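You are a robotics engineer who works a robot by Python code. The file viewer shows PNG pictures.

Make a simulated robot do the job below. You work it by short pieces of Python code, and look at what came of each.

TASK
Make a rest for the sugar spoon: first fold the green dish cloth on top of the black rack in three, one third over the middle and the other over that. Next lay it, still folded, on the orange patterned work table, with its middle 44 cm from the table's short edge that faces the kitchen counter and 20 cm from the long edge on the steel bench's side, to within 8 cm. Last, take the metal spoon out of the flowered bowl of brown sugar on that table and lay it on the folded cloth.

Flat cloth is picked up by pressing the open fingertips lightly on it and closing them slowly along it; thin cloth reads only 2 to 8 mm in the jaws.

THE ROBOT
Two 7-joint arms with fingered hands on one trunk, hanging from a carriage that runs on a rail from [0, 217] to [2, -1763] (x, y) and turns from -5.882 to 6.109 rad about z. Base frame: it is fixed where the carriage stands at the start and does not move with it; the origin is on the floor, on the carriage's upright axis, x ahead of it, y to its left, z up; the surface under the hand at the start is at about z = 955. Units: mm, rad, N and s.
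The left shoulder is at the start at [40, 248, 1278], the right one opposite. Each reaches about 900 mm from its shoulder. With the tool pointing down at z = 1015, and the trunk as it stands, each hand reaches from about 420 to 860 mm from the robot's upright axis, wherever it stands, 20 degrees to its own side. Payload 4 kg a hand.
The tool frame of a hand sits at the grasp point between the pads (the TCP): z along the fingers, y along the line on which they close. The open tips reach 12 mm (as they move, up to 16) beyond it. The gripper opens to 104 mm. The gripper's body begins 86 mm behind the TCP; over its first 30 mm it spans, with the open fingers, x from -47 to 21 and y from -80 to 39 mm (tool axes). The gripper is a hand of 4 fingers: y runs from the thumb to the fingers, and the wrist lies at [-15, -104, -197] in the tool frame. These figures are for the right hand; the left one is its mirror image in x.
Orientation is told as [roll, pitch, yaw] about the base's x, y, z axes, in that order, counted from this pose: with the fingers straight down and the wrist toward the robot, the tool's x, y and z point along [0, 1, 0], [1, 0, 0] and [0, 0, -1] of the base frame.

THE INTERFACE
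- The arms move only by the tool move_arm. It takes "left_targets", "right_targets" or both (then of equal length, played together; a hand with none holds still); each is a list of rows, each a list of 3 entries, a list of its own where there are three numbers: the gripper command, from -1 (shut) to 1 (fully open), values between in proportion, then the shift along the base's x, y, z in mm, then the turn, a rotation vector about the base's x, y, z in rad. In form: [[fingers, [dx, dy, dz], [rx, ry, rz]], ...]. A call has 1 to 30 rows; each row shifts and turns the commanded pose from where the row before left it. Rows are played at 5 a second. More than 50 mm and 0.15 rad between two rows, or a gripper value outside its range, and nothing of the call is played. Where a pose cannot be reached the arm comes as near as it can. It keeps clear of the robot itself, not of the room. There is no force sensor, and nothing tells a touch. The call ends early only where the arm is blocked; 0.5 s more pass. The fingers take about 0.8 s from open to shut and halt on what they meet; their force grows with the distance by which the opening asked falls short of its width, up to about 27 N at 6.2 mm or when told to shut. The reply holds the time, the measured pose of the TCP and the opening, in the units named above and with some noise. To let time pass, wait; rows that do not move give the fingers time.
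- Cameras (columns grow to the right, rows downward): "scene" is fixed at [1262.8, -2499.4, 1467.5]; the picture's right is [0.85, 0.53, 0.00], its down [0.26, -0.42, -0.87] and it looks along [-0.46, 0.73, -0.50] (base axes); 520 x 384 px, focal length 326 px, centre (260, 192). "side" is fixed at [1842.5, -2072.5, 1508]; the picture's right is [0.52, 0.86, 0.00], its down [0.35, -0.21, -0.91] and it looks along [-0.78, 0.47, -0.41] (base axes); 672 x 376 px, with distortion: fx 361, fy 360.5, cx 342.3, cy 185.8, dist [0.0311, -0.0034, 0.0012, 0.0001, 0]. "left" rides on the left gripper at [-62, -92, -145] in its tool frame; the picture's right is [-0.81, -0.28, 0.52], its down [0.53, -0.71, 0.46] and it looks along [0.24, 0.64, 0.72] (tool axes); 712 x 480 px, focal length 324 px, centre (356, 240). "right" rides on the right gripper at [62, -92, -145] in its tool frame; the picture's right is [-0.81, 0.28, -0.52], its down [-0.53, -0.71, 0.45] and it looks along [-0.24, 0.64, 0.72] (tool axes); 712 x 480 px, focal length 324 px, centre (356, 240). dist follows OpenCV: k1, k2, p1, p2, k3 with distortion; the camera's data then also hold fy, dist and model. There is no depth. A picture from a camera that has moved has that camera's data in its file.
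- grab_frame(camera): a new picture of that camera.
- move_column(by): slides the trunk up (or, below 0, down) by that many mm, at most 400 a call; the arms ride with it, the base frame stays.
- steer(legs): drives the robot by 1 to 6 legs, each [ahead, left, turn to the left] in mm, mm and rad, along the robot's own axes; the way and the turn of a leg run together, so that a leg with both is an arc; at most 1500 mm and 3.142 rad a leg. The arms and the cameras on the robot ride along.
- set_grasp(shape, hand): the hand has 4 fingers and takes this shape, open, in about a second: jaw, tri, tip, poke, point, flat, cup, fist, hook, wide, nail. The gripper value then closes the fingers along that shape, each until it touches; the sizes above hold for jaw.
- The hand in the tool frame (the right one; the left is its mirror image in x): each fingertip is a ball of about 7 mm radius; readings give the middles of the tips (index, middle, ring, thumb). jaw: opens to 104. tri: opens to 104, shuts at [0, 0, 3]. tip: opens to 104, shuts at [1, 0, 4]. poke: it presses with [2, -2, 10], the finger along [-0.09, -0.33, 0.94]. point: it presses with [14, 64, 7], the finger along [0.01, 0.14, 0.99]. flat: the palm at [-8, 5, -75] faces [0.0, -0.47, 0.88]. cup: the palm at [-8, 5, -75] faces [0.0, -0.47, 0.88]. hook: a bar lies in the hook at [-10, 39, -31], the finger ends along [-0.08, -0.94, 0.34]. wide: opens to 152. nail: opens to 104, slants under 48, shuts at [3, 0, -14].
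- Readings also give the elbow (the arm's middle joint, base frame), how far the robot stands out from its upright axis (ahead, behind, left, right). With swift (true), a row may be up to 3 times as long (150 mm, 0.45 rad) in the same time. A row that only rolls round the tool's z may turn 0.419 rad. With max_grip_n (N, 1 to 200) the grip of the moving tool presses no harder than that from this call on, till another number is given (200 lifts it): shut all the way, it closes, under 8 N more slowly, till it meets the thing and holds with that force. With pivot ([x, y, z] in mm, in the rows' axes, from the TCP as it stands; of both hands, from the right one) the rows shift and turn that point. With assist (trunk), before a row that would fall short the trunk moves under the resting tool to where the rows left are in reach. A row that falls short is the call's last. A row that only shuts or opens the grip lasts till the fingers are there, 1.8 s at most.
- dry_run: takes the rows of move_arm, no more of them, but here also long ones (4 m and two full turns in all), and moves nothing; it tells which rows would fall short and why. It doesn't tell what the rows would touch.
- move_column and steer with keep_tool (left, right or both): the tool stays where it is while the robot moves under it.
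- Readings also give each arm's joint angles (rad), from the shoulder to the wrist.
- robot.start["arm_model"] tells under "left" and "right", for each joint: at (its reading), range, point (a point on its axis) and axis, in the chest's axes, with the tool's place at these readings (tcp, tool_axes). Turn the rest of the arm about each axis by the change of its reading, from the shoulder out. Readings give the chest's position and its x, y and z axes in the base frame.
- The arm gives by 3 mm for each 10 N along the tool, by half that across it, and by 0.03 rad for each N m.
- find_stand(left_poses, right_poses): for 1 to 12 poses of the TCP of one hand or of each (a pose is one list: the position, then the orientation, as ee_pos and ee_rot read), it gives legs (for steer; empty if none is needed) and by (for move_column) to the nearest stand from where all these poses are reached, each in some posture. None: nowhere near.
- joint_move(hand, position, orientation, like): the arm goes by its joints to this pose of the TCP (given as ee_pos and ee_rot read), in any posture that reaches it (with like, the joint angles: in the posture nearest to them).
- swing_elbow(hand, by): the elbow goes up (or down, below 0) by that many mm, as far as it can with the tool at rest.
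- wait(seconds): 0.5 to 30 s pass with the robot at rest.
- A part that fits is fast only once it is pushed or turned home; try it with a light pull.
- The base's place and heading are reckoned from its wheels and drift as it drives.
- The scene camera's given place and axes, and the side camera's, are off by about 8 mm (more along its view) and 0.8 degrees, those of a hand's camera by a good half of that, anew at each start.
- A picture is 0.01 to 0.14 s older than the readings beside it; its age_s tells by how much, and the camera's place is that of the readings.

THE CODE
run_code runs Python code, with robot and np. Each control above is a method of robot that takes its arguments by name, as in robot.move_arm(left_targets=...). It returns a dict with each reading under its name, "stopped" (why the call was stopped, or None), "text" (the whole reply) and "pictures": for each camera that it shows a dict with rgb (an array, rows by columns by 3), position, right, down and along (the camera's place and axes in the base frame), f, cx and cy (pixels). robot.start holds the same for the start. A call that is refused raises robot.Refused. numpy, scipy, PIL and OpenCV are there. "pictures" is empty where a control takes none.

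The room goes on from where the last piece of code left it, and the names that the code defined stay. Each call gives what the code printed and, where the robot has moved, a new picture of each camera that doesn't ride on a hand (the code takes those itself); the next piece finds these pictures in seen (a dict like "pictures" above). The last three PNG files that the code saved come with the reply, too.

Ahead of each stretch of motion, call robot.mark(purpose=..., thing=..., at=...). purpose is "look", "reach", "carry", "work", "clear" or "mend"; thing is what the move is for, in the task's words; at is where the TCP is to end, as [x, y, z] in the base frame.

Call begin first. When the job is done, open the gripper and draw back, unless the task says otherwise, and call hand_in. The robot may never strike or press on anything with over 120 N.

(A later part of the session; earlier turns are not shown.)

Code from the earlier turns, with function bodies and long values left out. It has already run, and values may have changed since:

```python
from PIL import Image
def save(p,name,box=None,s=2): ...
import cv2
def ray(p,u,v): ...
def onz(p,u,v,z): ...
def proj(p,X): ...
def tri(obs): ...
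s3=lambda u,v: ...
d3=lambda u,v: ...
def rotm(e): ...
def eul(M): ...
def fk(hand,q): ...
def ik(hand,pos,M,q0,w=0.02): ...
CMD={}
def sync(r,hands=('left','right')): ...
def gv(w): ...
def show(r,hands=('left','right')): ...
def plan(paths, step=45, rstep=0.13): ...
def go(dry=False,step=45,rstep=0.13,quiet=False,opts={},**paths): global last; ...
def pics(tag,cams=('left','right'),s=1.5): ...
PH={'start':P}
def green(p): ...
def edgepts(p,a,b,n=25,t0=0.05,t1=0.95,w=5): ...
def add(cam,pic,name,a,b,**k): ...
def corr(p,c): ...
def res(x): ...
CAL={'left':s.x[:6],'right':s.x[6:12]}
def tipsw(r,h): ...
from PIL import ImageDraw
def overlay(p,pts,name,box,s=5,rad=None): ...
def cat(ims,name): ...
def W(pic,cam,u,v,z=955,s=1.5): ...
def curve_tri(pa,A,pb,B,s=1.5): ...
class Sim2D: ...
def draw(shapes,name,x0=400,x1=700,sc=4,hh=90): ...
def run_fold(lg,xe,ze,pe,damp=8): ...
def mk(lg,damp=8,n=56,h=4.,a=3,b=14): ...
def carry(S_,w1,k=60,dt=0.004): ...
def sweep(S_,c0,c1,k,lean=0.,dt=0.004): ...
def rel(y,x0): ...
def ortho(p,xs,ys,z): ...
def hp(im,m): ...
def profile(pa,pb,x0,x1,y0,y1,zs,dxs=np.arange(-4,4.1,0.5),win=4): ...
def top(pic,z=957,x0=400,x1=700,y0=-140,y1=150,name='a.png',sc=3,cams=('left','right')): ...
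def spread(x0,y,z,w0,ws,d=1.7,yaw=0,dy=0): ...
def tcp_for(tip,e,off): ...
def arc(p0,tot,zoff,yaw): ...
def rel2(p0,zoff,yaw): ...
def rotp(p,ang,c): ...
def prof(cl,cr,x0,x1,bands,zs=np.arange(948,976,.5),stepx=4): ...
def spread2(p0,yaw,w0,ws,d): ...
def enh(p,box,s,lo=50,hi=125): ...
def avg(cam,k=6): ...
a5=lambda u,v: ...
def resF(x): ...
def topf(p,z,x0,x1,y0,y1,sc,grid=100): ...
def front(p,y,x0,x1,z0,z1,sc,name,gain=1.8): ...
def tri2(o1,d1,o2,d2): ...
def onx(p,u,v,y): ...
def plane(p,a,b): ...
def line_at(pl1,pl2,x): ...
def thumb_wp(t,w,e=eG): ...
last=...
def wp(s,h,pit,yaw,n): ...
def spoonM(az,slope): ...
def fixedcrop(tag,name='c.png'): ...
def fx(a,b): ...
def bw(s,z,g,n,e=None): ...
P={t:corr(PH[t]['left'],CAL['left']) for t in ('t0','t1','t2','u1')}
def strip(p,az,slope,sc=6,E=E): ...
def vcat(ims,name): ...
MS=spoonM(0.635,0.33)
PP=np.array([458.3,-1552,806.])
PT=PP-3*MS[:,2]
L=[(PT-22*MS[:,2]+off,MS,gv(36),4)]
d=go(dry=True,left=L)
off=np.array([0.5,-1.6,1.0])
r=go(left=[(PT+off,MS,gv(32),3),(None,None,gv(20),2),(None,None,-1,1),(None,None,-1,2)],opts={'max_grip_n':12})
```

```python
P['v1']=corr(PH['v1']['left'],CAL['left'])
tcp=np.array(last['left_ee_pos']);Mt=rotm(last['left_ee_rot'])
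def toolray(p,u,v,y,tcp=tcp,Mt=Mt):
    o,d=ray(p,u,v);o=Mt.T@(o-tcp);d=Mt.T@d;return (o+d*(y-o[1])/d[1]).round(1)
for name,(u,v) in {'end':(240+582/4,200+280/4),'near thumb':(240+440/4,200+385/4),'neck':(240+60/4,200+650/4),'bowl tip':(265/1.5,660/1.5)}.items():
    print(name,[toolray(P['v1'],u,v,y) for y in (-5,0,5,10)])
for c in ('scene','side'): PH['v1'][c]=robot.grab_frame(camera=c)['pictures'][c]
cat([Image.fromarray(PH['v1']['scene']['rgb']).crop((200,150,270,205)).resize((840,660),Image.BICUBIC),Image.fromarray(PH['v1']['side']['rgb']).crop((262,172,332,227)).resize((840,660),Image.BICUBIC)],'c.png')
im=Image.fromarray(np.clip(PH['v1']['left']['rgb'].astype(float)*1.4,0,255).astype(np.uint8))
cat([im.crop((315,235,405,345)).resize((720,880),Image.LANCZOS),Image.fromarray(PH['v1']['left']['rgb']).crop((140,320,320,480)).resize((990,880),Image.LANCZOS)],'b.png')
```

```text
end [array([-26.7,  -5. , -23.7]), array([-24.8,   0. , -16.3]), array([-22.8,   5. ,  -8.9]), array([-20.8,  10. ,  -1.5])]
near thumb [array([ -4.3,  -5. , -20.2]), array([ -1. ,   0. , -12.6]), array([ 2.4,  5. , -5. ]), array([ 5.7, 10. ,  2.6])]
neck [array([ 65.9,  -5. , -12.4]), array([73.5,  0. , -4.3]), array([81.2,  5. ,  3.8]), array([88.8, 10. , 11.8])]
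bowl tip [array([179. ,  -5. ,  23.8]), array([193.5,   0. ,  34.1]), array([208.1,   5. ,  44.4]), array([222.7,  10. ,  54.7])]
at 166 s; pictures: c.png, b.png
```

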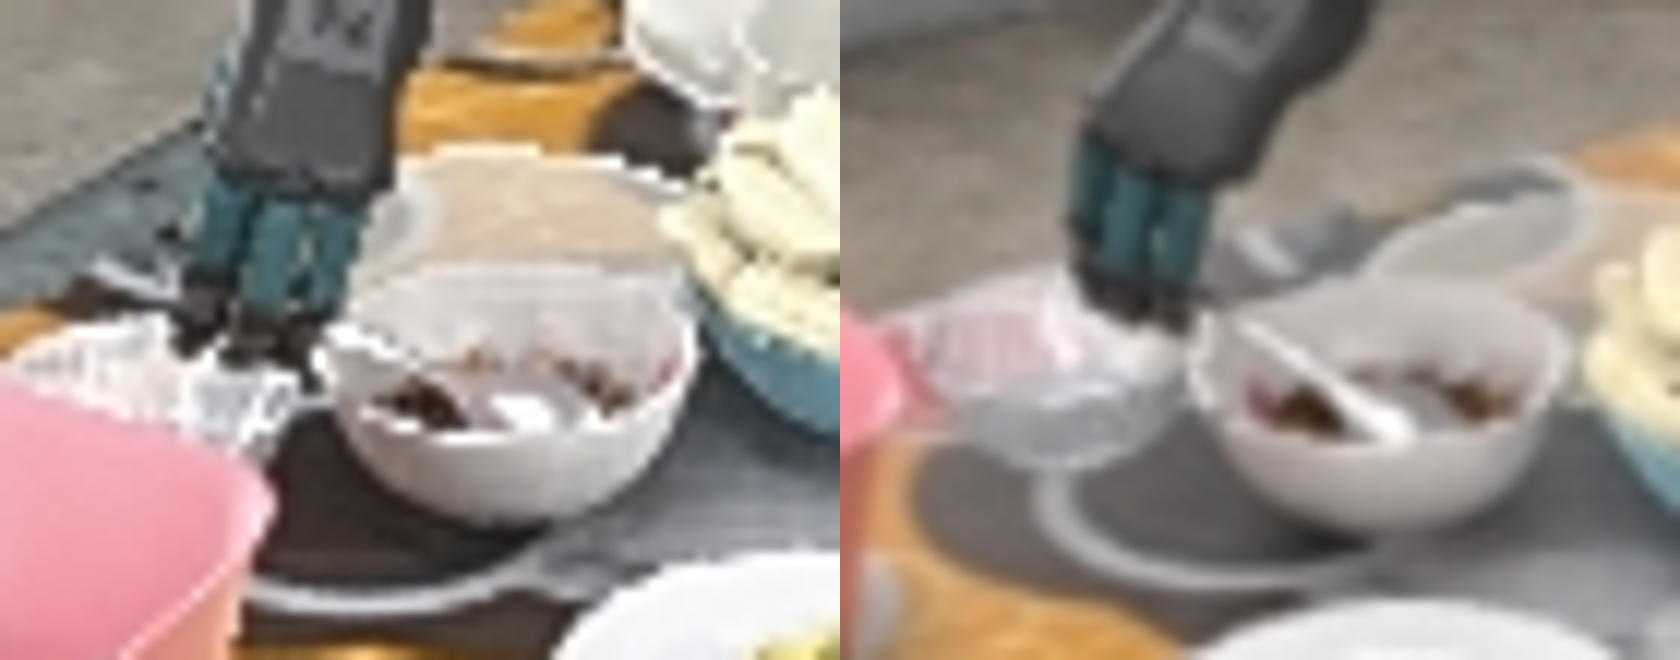

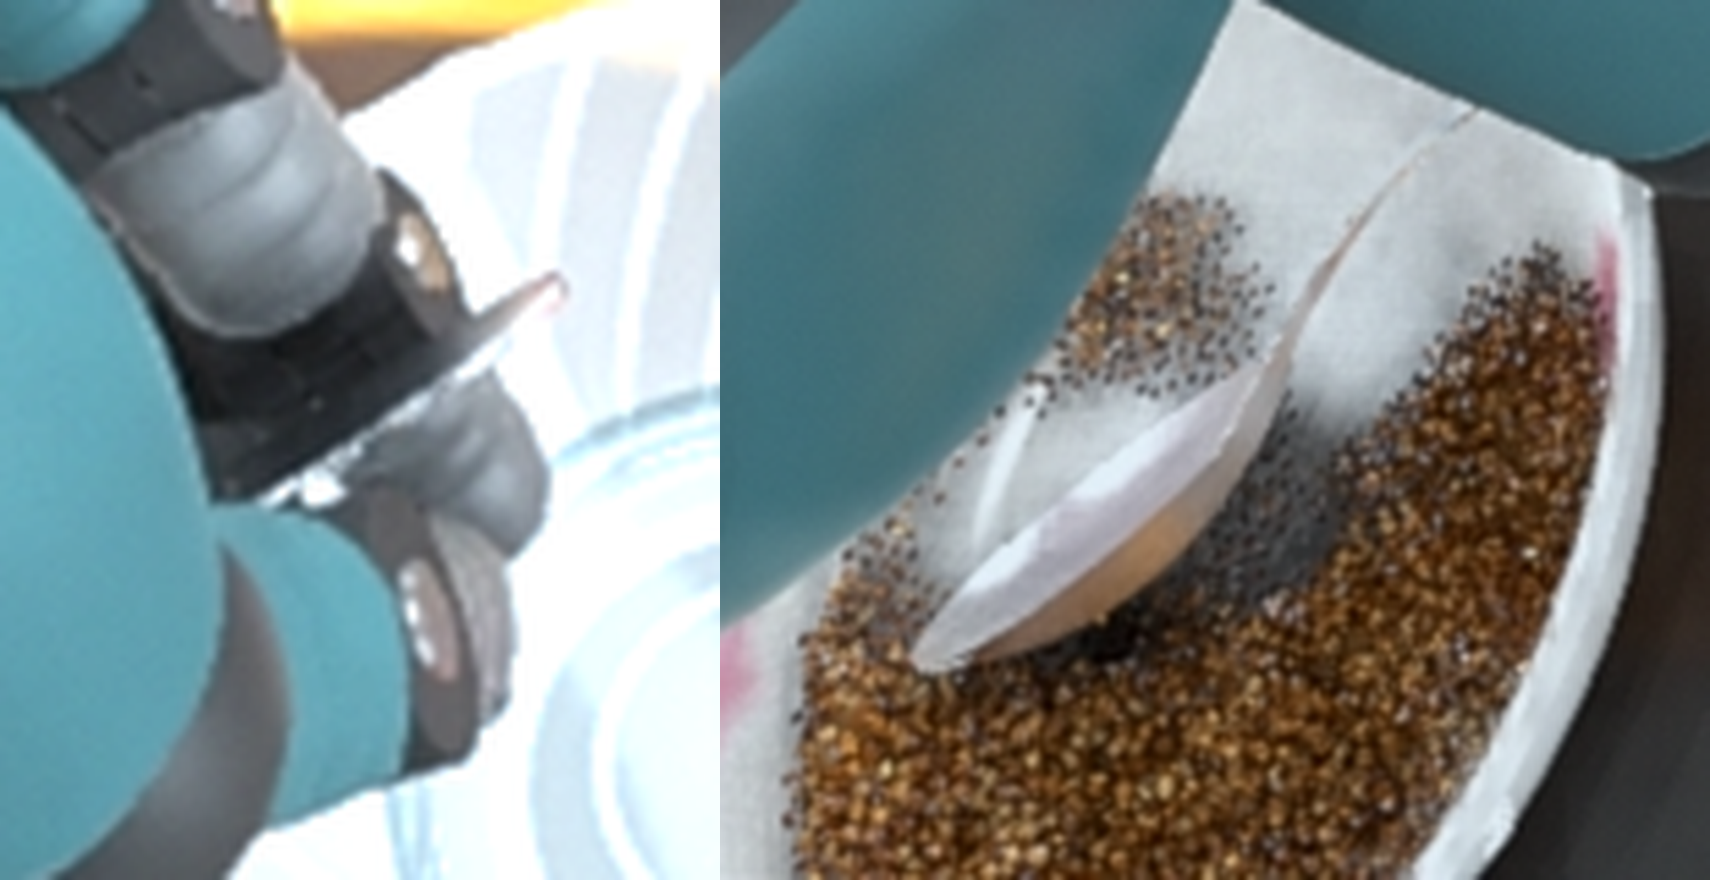

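```python
def ovl(tag,r,box=(315,235,405,345),s=8,extra=[]):
    p=corr(PH[tag]['left'],CAL['left'])
    im=Image.fromarray(np.clip(p['rgb'].astype(float)*1.4,0,255).astype(np.uint8)).crop(box);im=im.resize((im.width*s,im.height*s),Image.LANCZOS);d=ImageDraw.Draw(im)
    T=tipsw(r,'left')
    for X,c in zip(T,('red','green','blue','yellow')):
        uv=proj(p,X[None])[:,0];rad=7*324/((X-p['position'])@p['along'])*s;u=(uv[0]-box[0])*s;v=(uv[1]-box[1])*s
        d.ellipse([u-rad,v-rad,u+rad,v+rad],outline=c)
    for X in extra:
        uv=proj(p,np.array(X)[None])[:,0];u=(uv[0]-box[0])*s;v=(uv[1]-box[1])*s;d.ellipse([u-3,v-3,u+3,v+3],fill='magenta')
    return im
r1=last
r0={'left_ee_pos':[466.0,-1545.3,829.6],'left_ee_rot':[-0.339,-0.001,-0.933],'left_fingertips':[[-5.5,25.1,3.8],[10.8,24.6,4.6],[26.8,26.3,0.3],[1.4,-26.4,3.6]]}
cat([ovl('v1',r1,box=(300,220,410,370),s=6),ovl('v0',r0,box=(300,220,430,390),s=6)],'a.png')
im=Image.fromarray(np.clip(PH['s5']['left']['rgb'].astype(float)*1.6,0,255).astype(np.uint8)).crop((390,120,680,350)).resize((1160,920),Image.LANCZOS);im.save('b.png')
im=Image.fromarray(np.clip(PH['u0']['left']['rgb'].astype(float)*1.6,0,255).astype(np.uint8)).crop((500,0,620,80)).resize((960,640),Image.LANCZOS);im.save('c.png')
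```

```text
at 166 s; pictures: a.png, b.png, c.png
```

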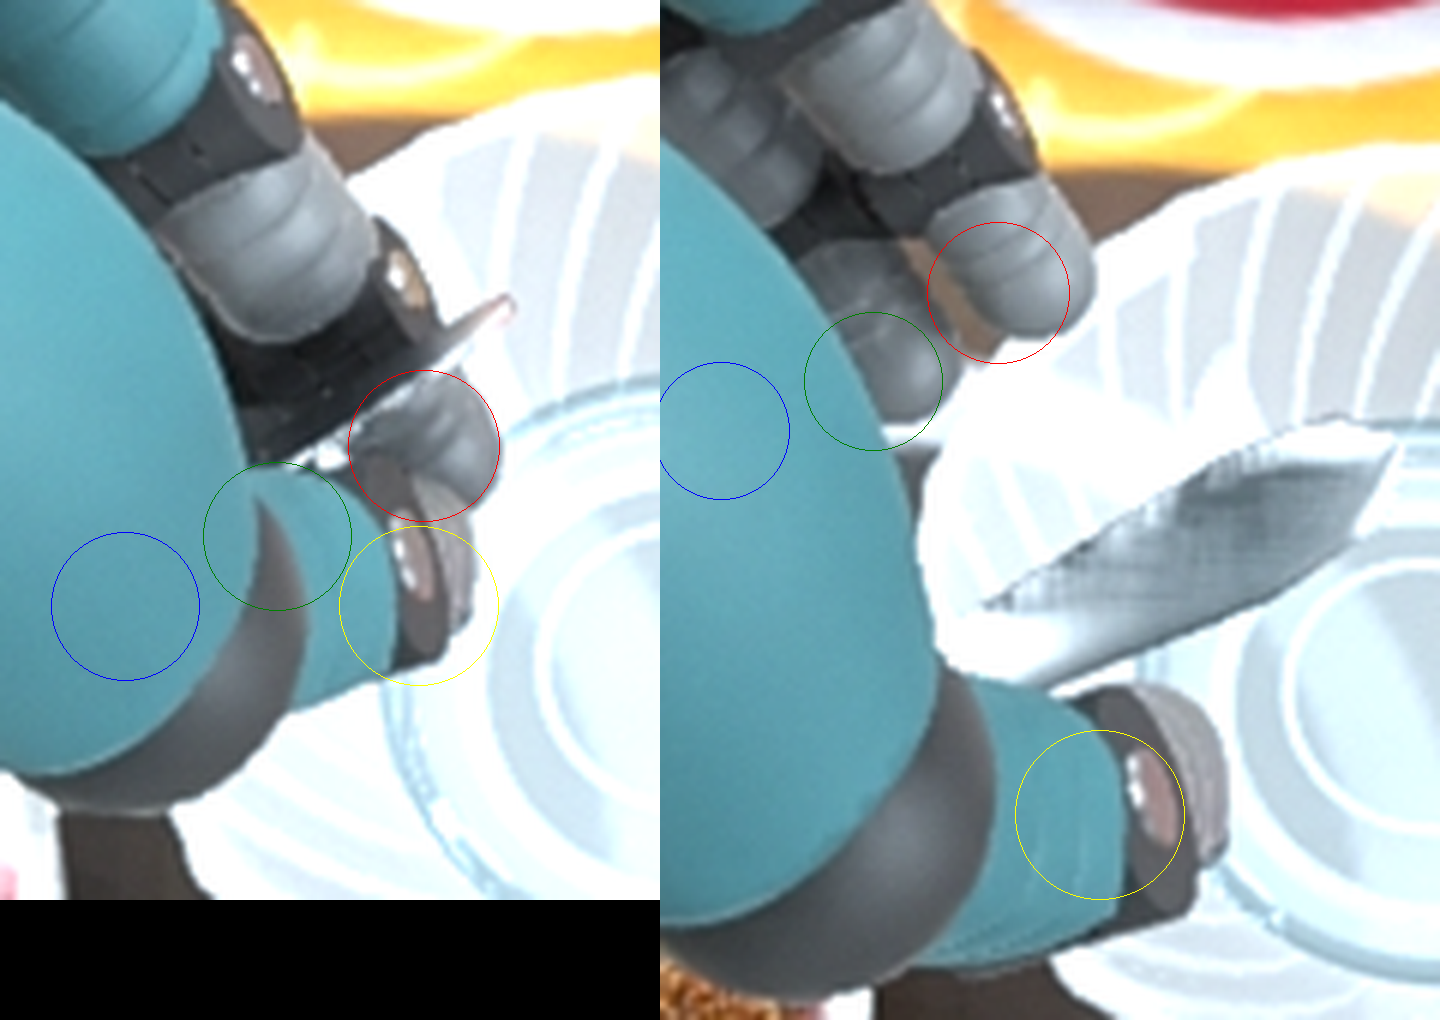

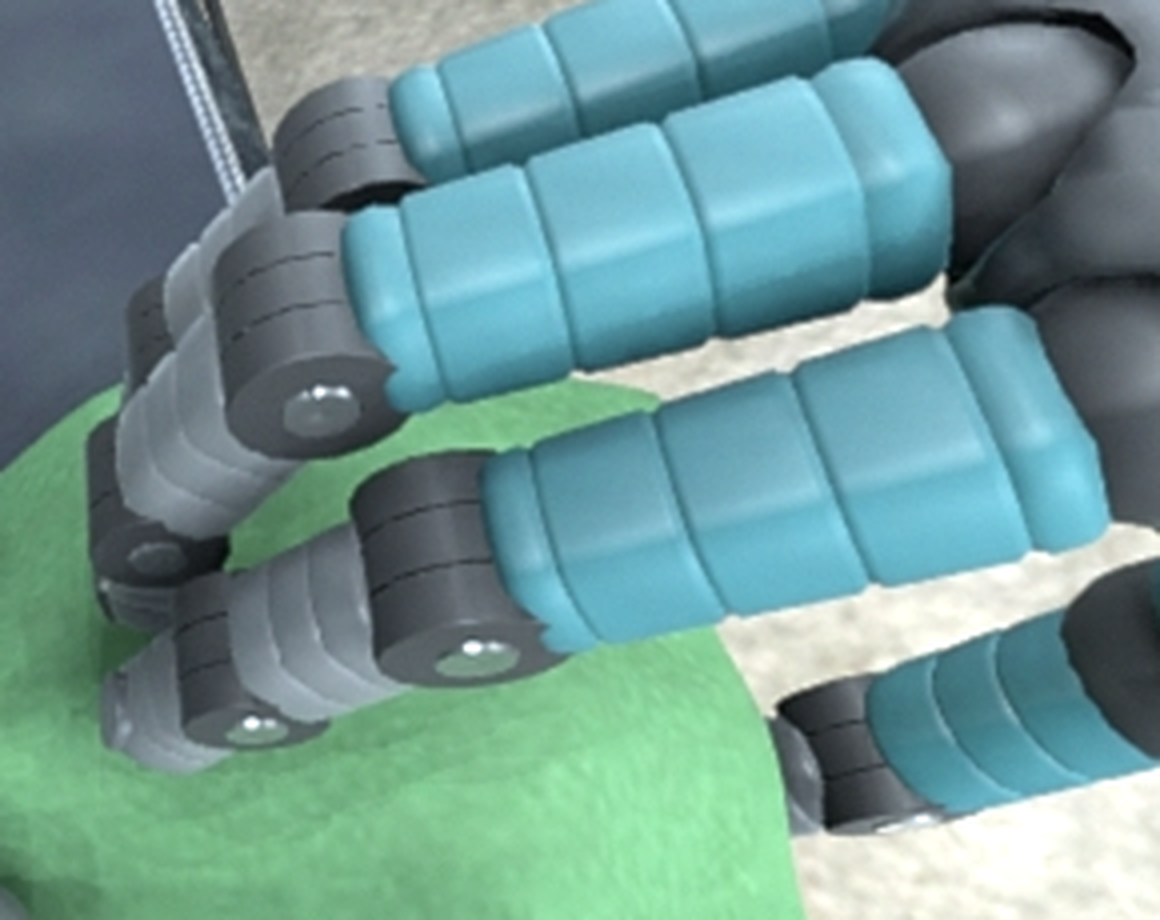

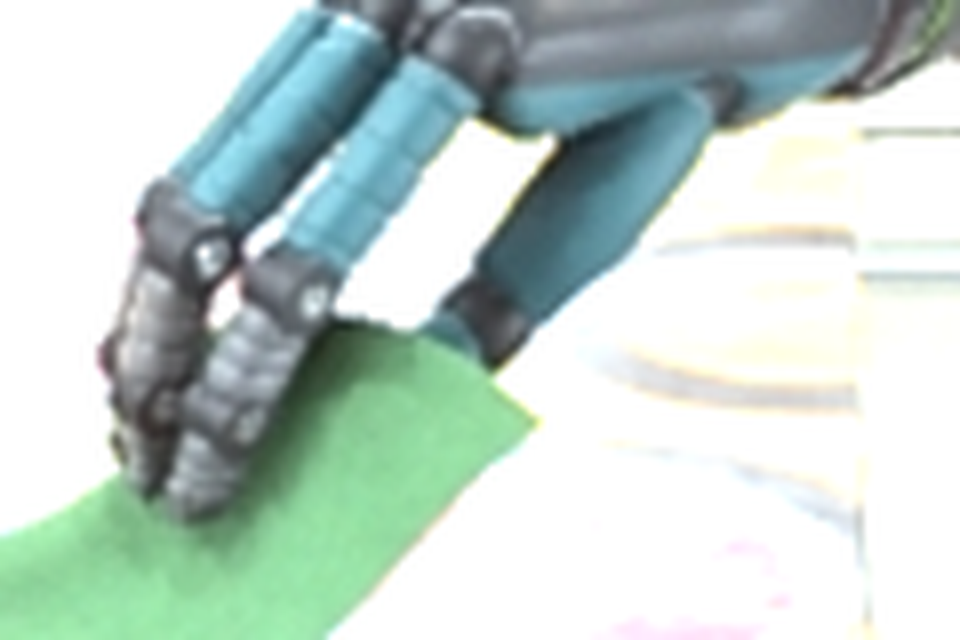

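```python
g=robot.grab_frame(camera='left'); print(g['text']); print(g.keys())
PH['v2']={'left':g['pictures']['left']}
d=robot.dry_run(left_targets=[[-1,[0,0,0],[0,0,0]]]); print(d['text'])
im=Image.fromarray(np.clip(PH['v2']['left']['rgb'].astype(float)*1.4,0,255).astype(np.uint8))
cat([im.crop((315,235,405,345)).resize((720,880),Image.LANCZOS),Image.fromarray(PH['v2']['left']['rgb']).crop((140,320,320,480)).resize((990,880),Image.LANCZOS)],'b.png')
pr=robot.grab_frame(camera='right')['pictures']['right'];PH['v2']['right']=pr
Image.fromarray(np.clip(pr['rgb'].astype(float)*1.4,0,255).astype(np.uint8)).crop((10,0,190,120)).resize((1260,840),Image.LANCZOS).save('c.png')
```

```text
taken
dict_keys(['stopped', 'text', 'taken', 'pictures'])
every row is in reach
left fingertips at the last pose, as now bent (base frame): [[456.0, -1559.0, 807.0], [468.0, -1548.0, 803.0], [480.0, -1538.0, 801.0], [457.0, -1549.0, 808.0]]
at 166 s; pictures: scene, side, b.png, c.png
```

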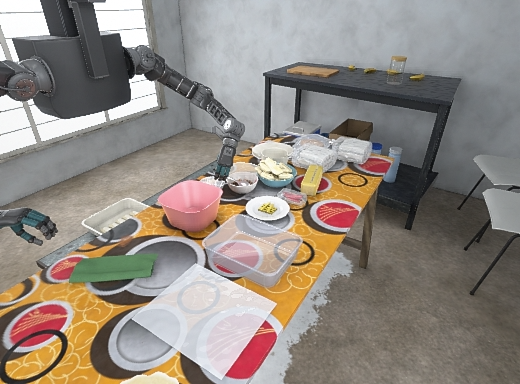

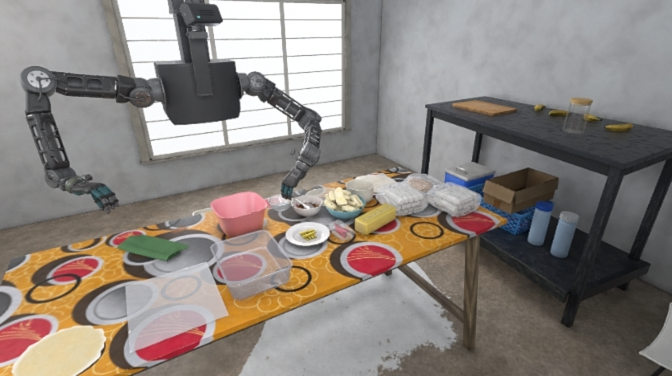

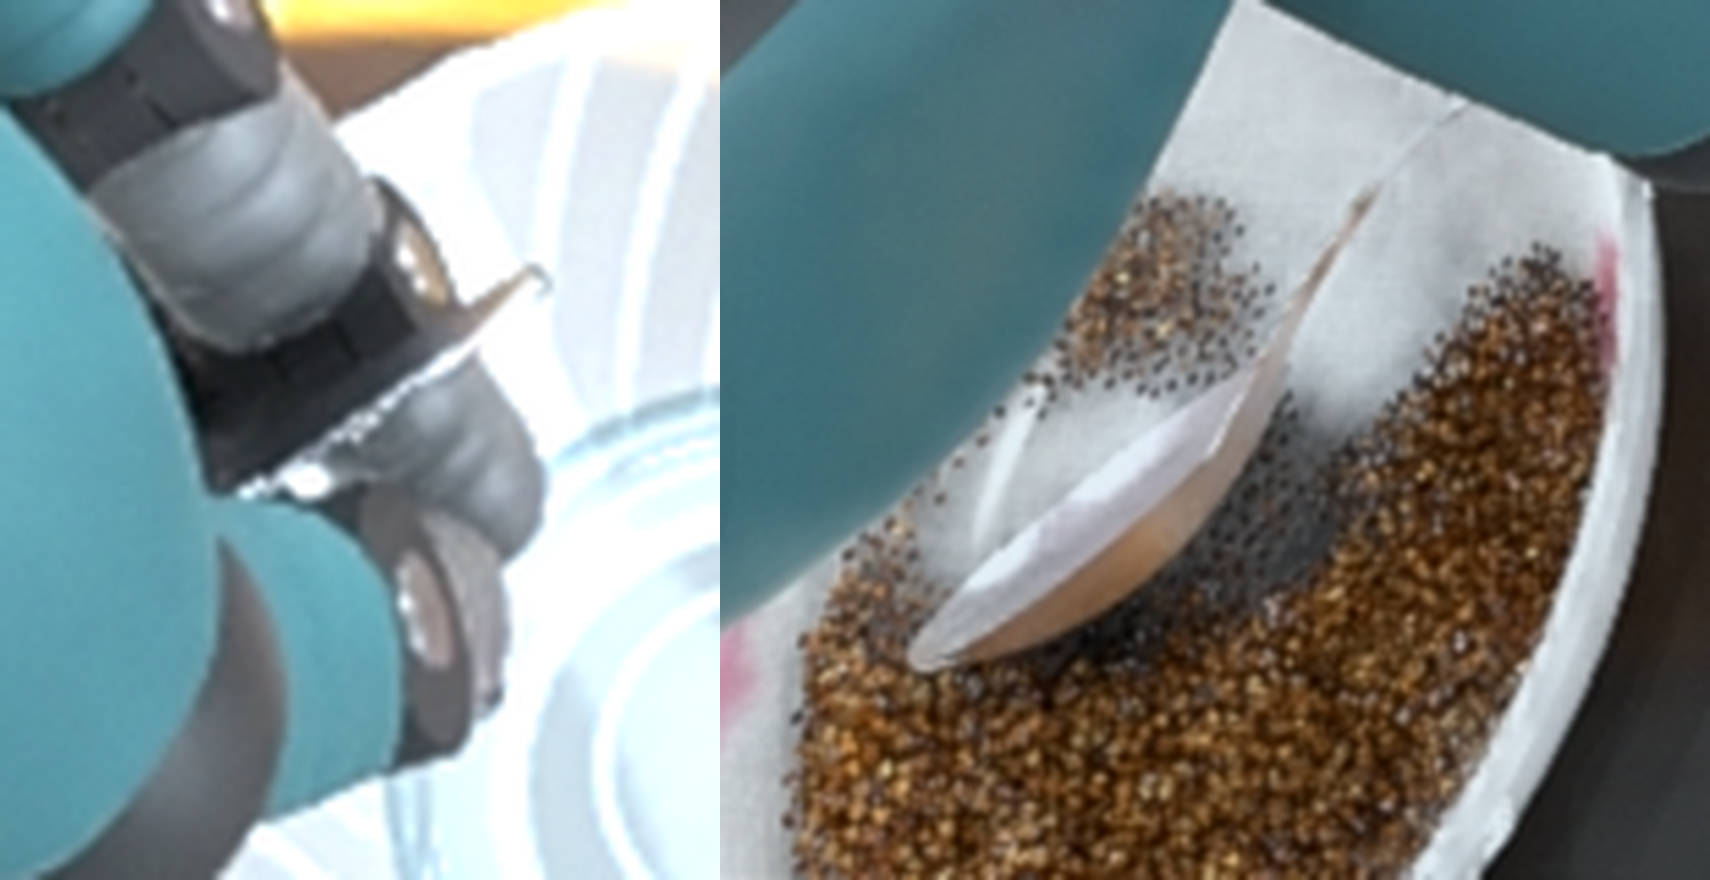

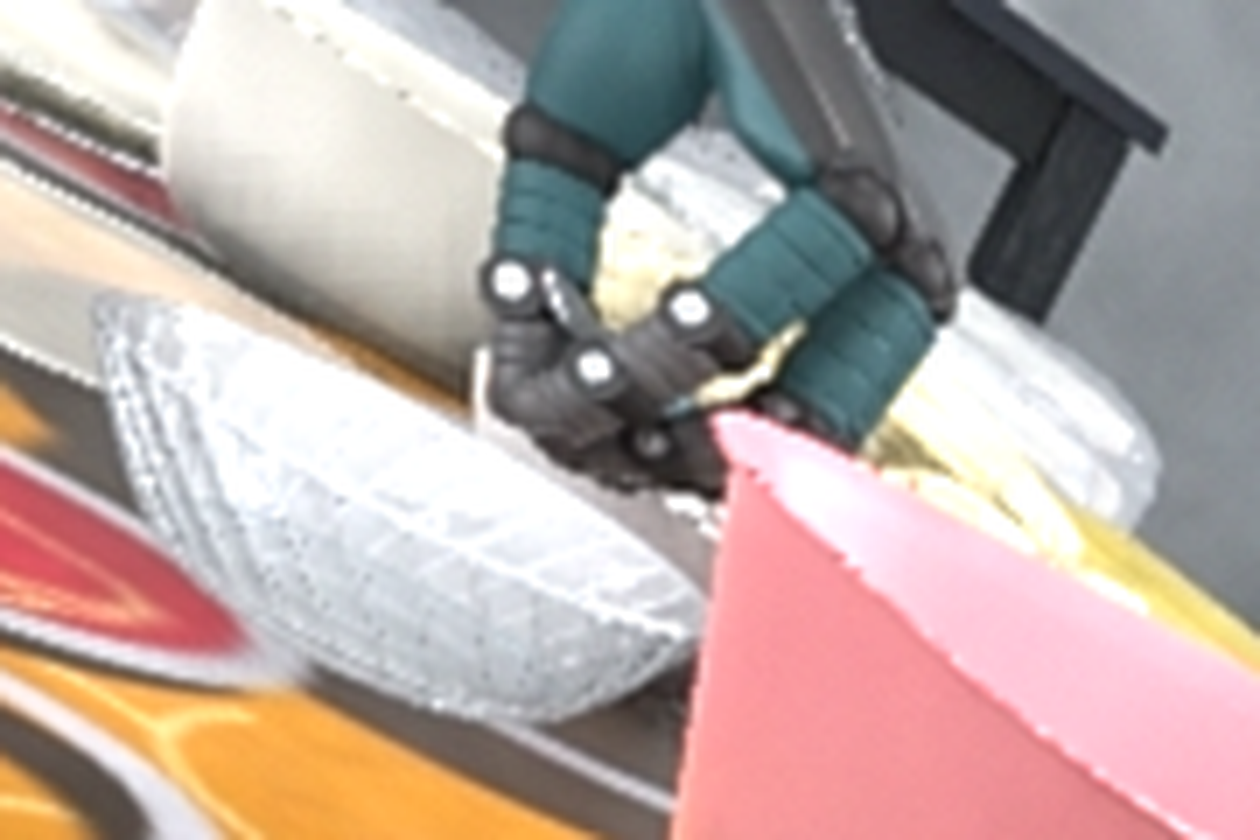

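```python
robot.mark(purpose='mend',thing='metal spoon',at=[458,-1552,805])
p=CMD['left']['p']
r=go(left=[(p+[0,0,-4],None,gv(8),2),(None,None,gv(18),3),(None,None,gv(32),2)],opts={'max_grip_n':12})
pics('v3',['left']); print(tipsw(r,'left'))
P['v3']=corr(PH['v3']['left'],CAL['left'])
vcat([strip(P[t],0.635,0.30,E=PP-25*spoonM(0.635,0.30)[:,0]+[0,0,1]) for t in ('v0','v3')],'a.png')
pr=robot.grab_frame(camera='right')['pictures']['right'];PH['v3']['right']=pr
Image.fromarray(np.clip(pr['rgb'].astype(float)*1.4,0,255).astype(np.uint8)).crop((10,0,190,120)).resize((1260,840),Image.LANCZOS).save('c.png')
```

```text
t 168.0 stopped None base [-2.2, -1761.5, 0.001] chest [2.5, -1760.5, 1238.5]
left [459.0, -1551.4, 805.1] [-0.339, -0.001, -0.933] w 30.3 cmd [  459.6 -1553.    805.8] elbow [149.8, -1267.1, 1048.4] 
   tips [[-5.7, 22.9, 4.0], [11.4, 22.9, 4.5], [27.8, 23.4, 0.0], [0.2, -23.1, 2.7]] q [0.412, 0.909, -0.74, 1.681, 1.553, -0.998, -0.515]
[[  467.2 -1573.8   803.2]
 [  480.1 -1564.3   797.1]
 [  494.  -1554.6   795.9]
 [  444.7 -1533.3   802.5]]
at 169 s; pictures: scene, side, left.png, a.png, c.png
```

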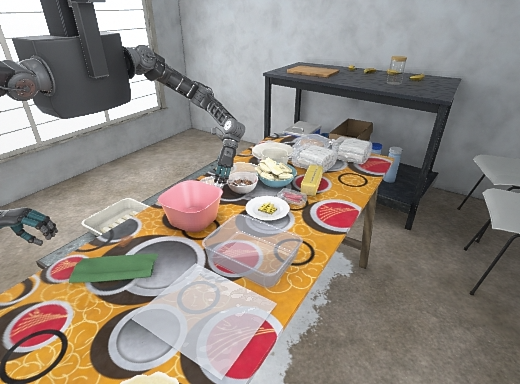

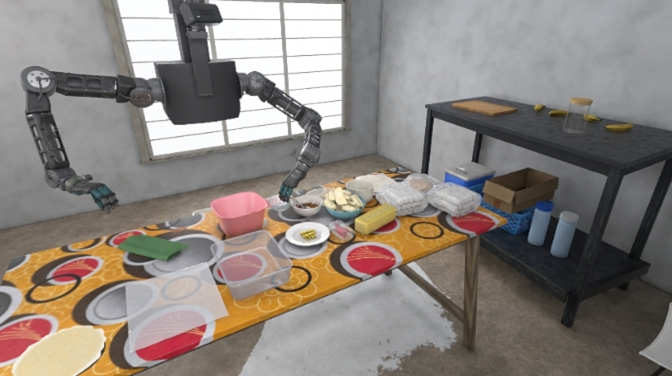

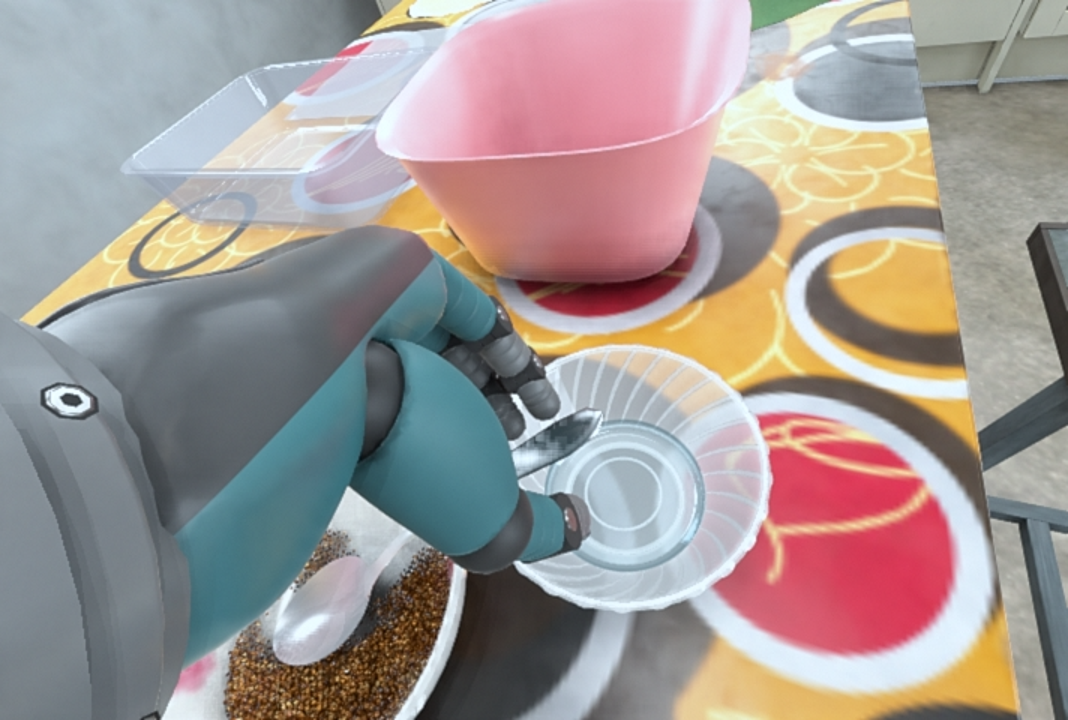

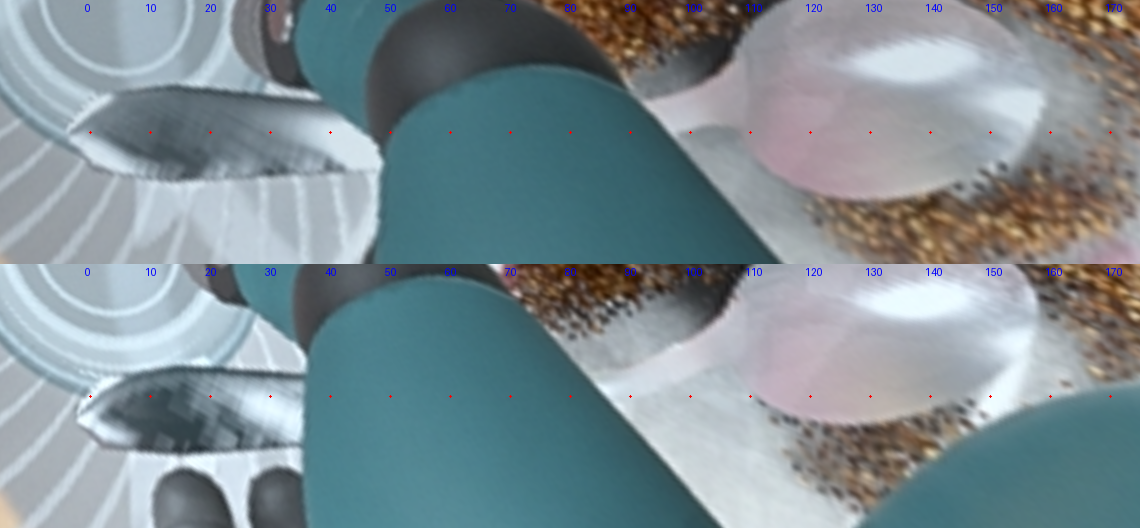

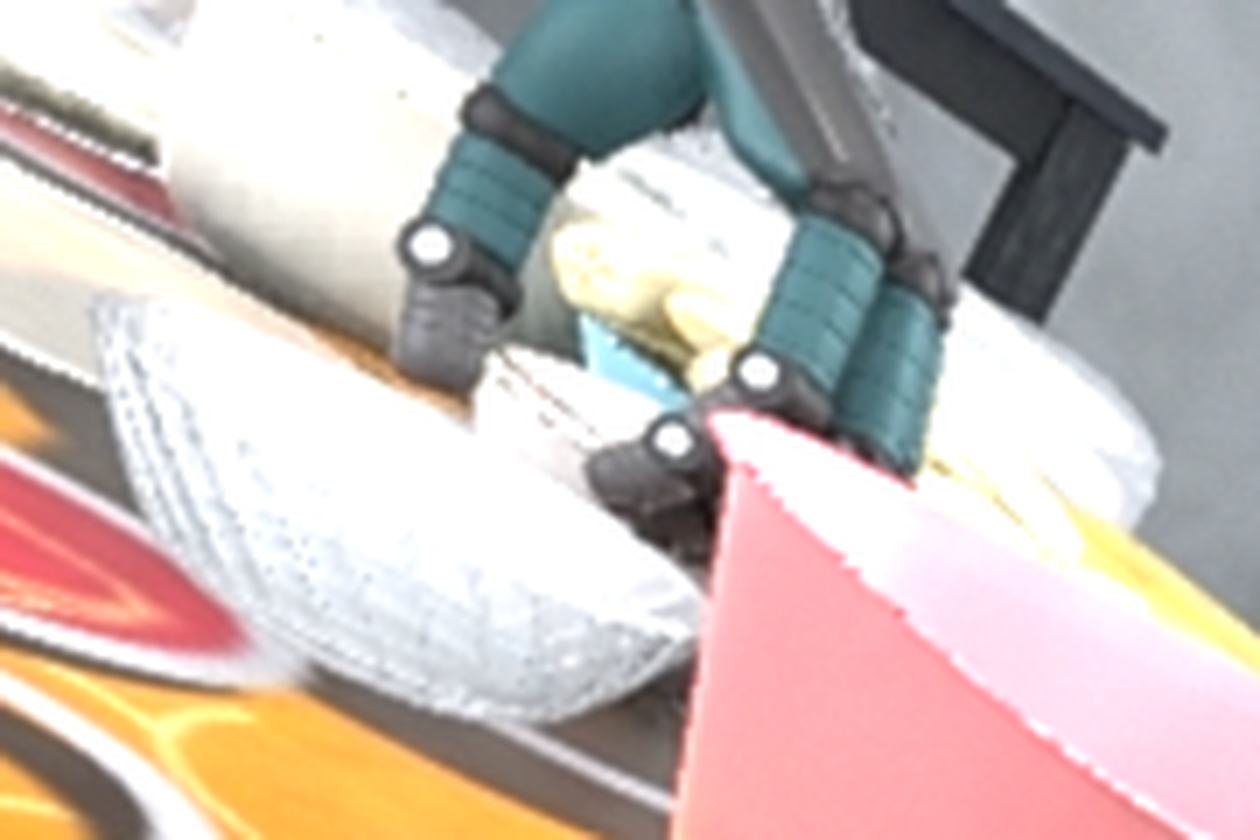

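```python
def pitched(M,th):
    x,y,z=M.T;return np.c_[x,y*np.cos(th)-z*np.sin(th),z*np.cos(th)+y*np.sin(th)]
MH=spoonM(0.65,0.32);PP2=PP+2*MH[:,1]+1*MH[:,0]
ch=np.array(last['chest position'])
for th in (0.7,0.9,1.0):
    MG=pitched(MH,th);PT2=PP2-3.5*MG[:,2]
    go(dry=True,left=[(PT2,MG,gv(26),7)])
    q=np.array(last['left_joint angles'])
    for t in np.linspace(0,th,6): q,e1,e2,pts=ik('left',PT2-ch,pitched(MH,t),q)
    print(th,eul(MG),q.round(2),round(e1,1),[(p+ch).round(0) for p in pts[3:]],'cam',(PT2+MG@[-62,-92,-145]).round(0))
# wrist housing size from an earlier side view
Image.fromarray(np.clip(PH['u0']['side']['rgb'].astype(float)*1.3,0,255).astype(np.uint8)).crop((50,170,170,260)).resize((1080,810),Image.LANCZOS).save('c.png')
Image.fromarray(np.clip(PH['s2']['right']['rgb'].astype(float)*1.3,0,255).astype(np.uint8)).crop((140,0,400,240)).resize((1040,960),Image.LANCZOS).save('b.png')
```

```text
7 rows: every row is in reach
left fingertips at the last pose, as now bent (base frame): [[469.0, -1568.0, 820.0], [482.0, -1558.0, 815.0], [494.0, -1545.0, 813.0], [444.0, -1541.0, 791.0]]
0.7 [-0.4 -0.7 -0.7] [-0.2  0.7 -0.2  1.6  2.1 -0.8 -1.3] 0.0 [array([   32., -1310.,   983.]), array([  138., -1313.,   935.]), array([  367., -1361.,   883.]), array([  396., -1406.,   871.])] cam [  327. -1446.   877.]
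7 rows: every row is in reach
left fingertips at the last pose, as now bent (base frame): [[468.0, -1564.0, 824.0], [481.0, -1554.0, 819.0], [492.0, -1542.0, 816.0], [445.0, -1544.0, 788.0]]
0.9 [-0.5 -0.8 -0.5] [-0.2  0.5 -0.1  1.6  2.2 -0.9 -1.6] 0.0 [array([   14., -1353.,   955.]), array([  117., -1345.,   901.]), array([  348., -1359.,   842.]), array([  381., -1403.,   841.])] cam [  313. -1447.   844.]
8 rows: every row is in reach
left fingertips at the last pose, as now bent (base frame): [[467.0, -1563.0, 825.0], [480.0, -1553.0, 820.0], [492.0, -1540.0, 816.0], [446.0, -1546.0, 786.0]]
1.0 [-0.6 -0.9 -0.5] [-0.2  0.4 -0.   1.5  2.3 -1.  -1.6] 0.0 [array([   10., -1375.,   945.]), array([  111., -1362.,   887.]), array([  340., -1361.,   821.]), array([  375., -1404.,   824.])] cam [  308. -1449.   828.]
at 169 s; pictures: scene, side, c.png, b.png
```

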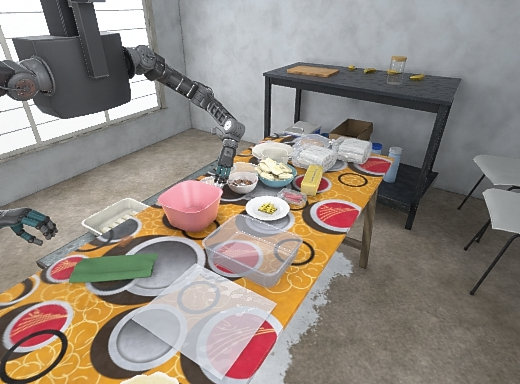

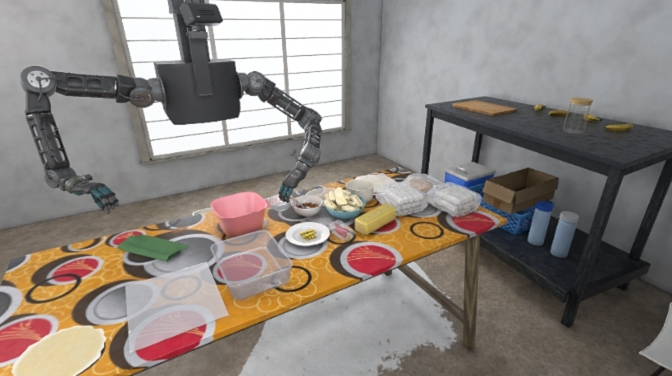

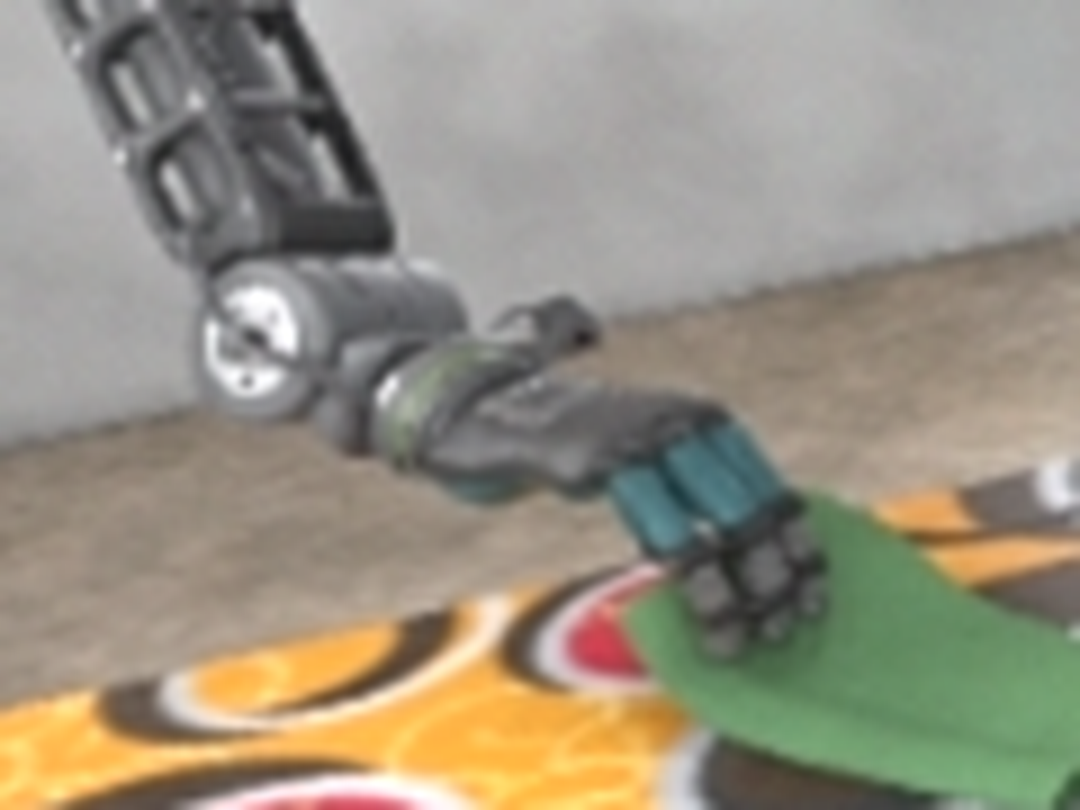

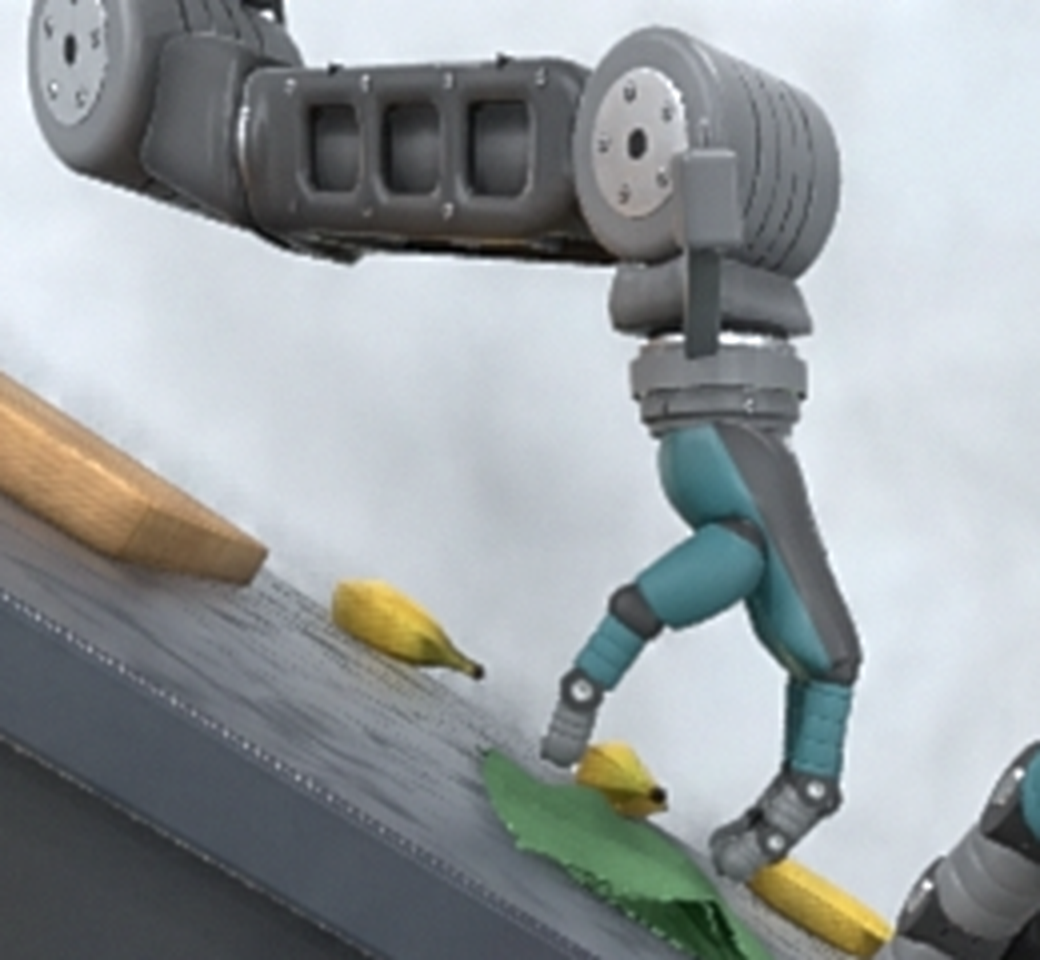

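```python
MG=pitched(MH,0.9);PT2=PP2-3.5*MG[:,2]
robot.mark(purpose='reach',thing='metal spoon',at=[float(v) for v in PT2.round(0)])
off=np.array([0.6,-1.4,0.8])
r=go(left=[(PP2-3.5*pitched(MH,0.45)[:,2]+off,pitched(MH,0.45),gv(30),4),(PT2+off,MG,gv(26),4)],opts={'max_grip_n':12})
pics('v4',['left']); print(tipsw(r,'left'),PT2); r4=r
P['v4']=corr(PH['v4']['left'],CAL['left'])
pr=robot.grab_frame(camera='right')['pictures']['right'];PH['v4']['right']=pr
Image.fromarray(np.clip(pr['rgb'].astype(float)*1.4,0,255).astype(np.uint8)).crop((0,0,180,120)).resize((1260,840),Image.LANCZOS).save('c.png')
ovl('v4',r,box=(300,220,430,390),s=6,extra=[PP2+u*MH[:,0] for u in (-26,-10,0,10)]).save('a.png')
```

```text
t 170.6 stopped None base [-2.2, -1761.5, 0.001] chest [2.6, -1760.4, 1238.5]
left [459.1, -1551.1, 808.3] [-0.496, -0.841, -0.537] w 27.3 cmd [  459.8 -1551.8   808.6] elbow [16.6, -1348.5, 959.5] 
   tips [[-5.7, 20.4, 4.7], [10.8, 19.8, 3.5], [28.5, 21.2, -0.4], [-0.1, -20.8, 3.1]] q [-0.204, 0.546, -0.108, 1.559, 2.309, -0.864, -1.59]
[[  468.  -1564.8   822.6]
 [  479.7 -1554.3   817.6]
 [  492.6 -1541.7   815.3]
 [  448.1 -1546.4   791. ]] [  459.2 -1550.4   807.8]
at 171 s; pictures: scene, side, left.png, c.png, a.png
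```

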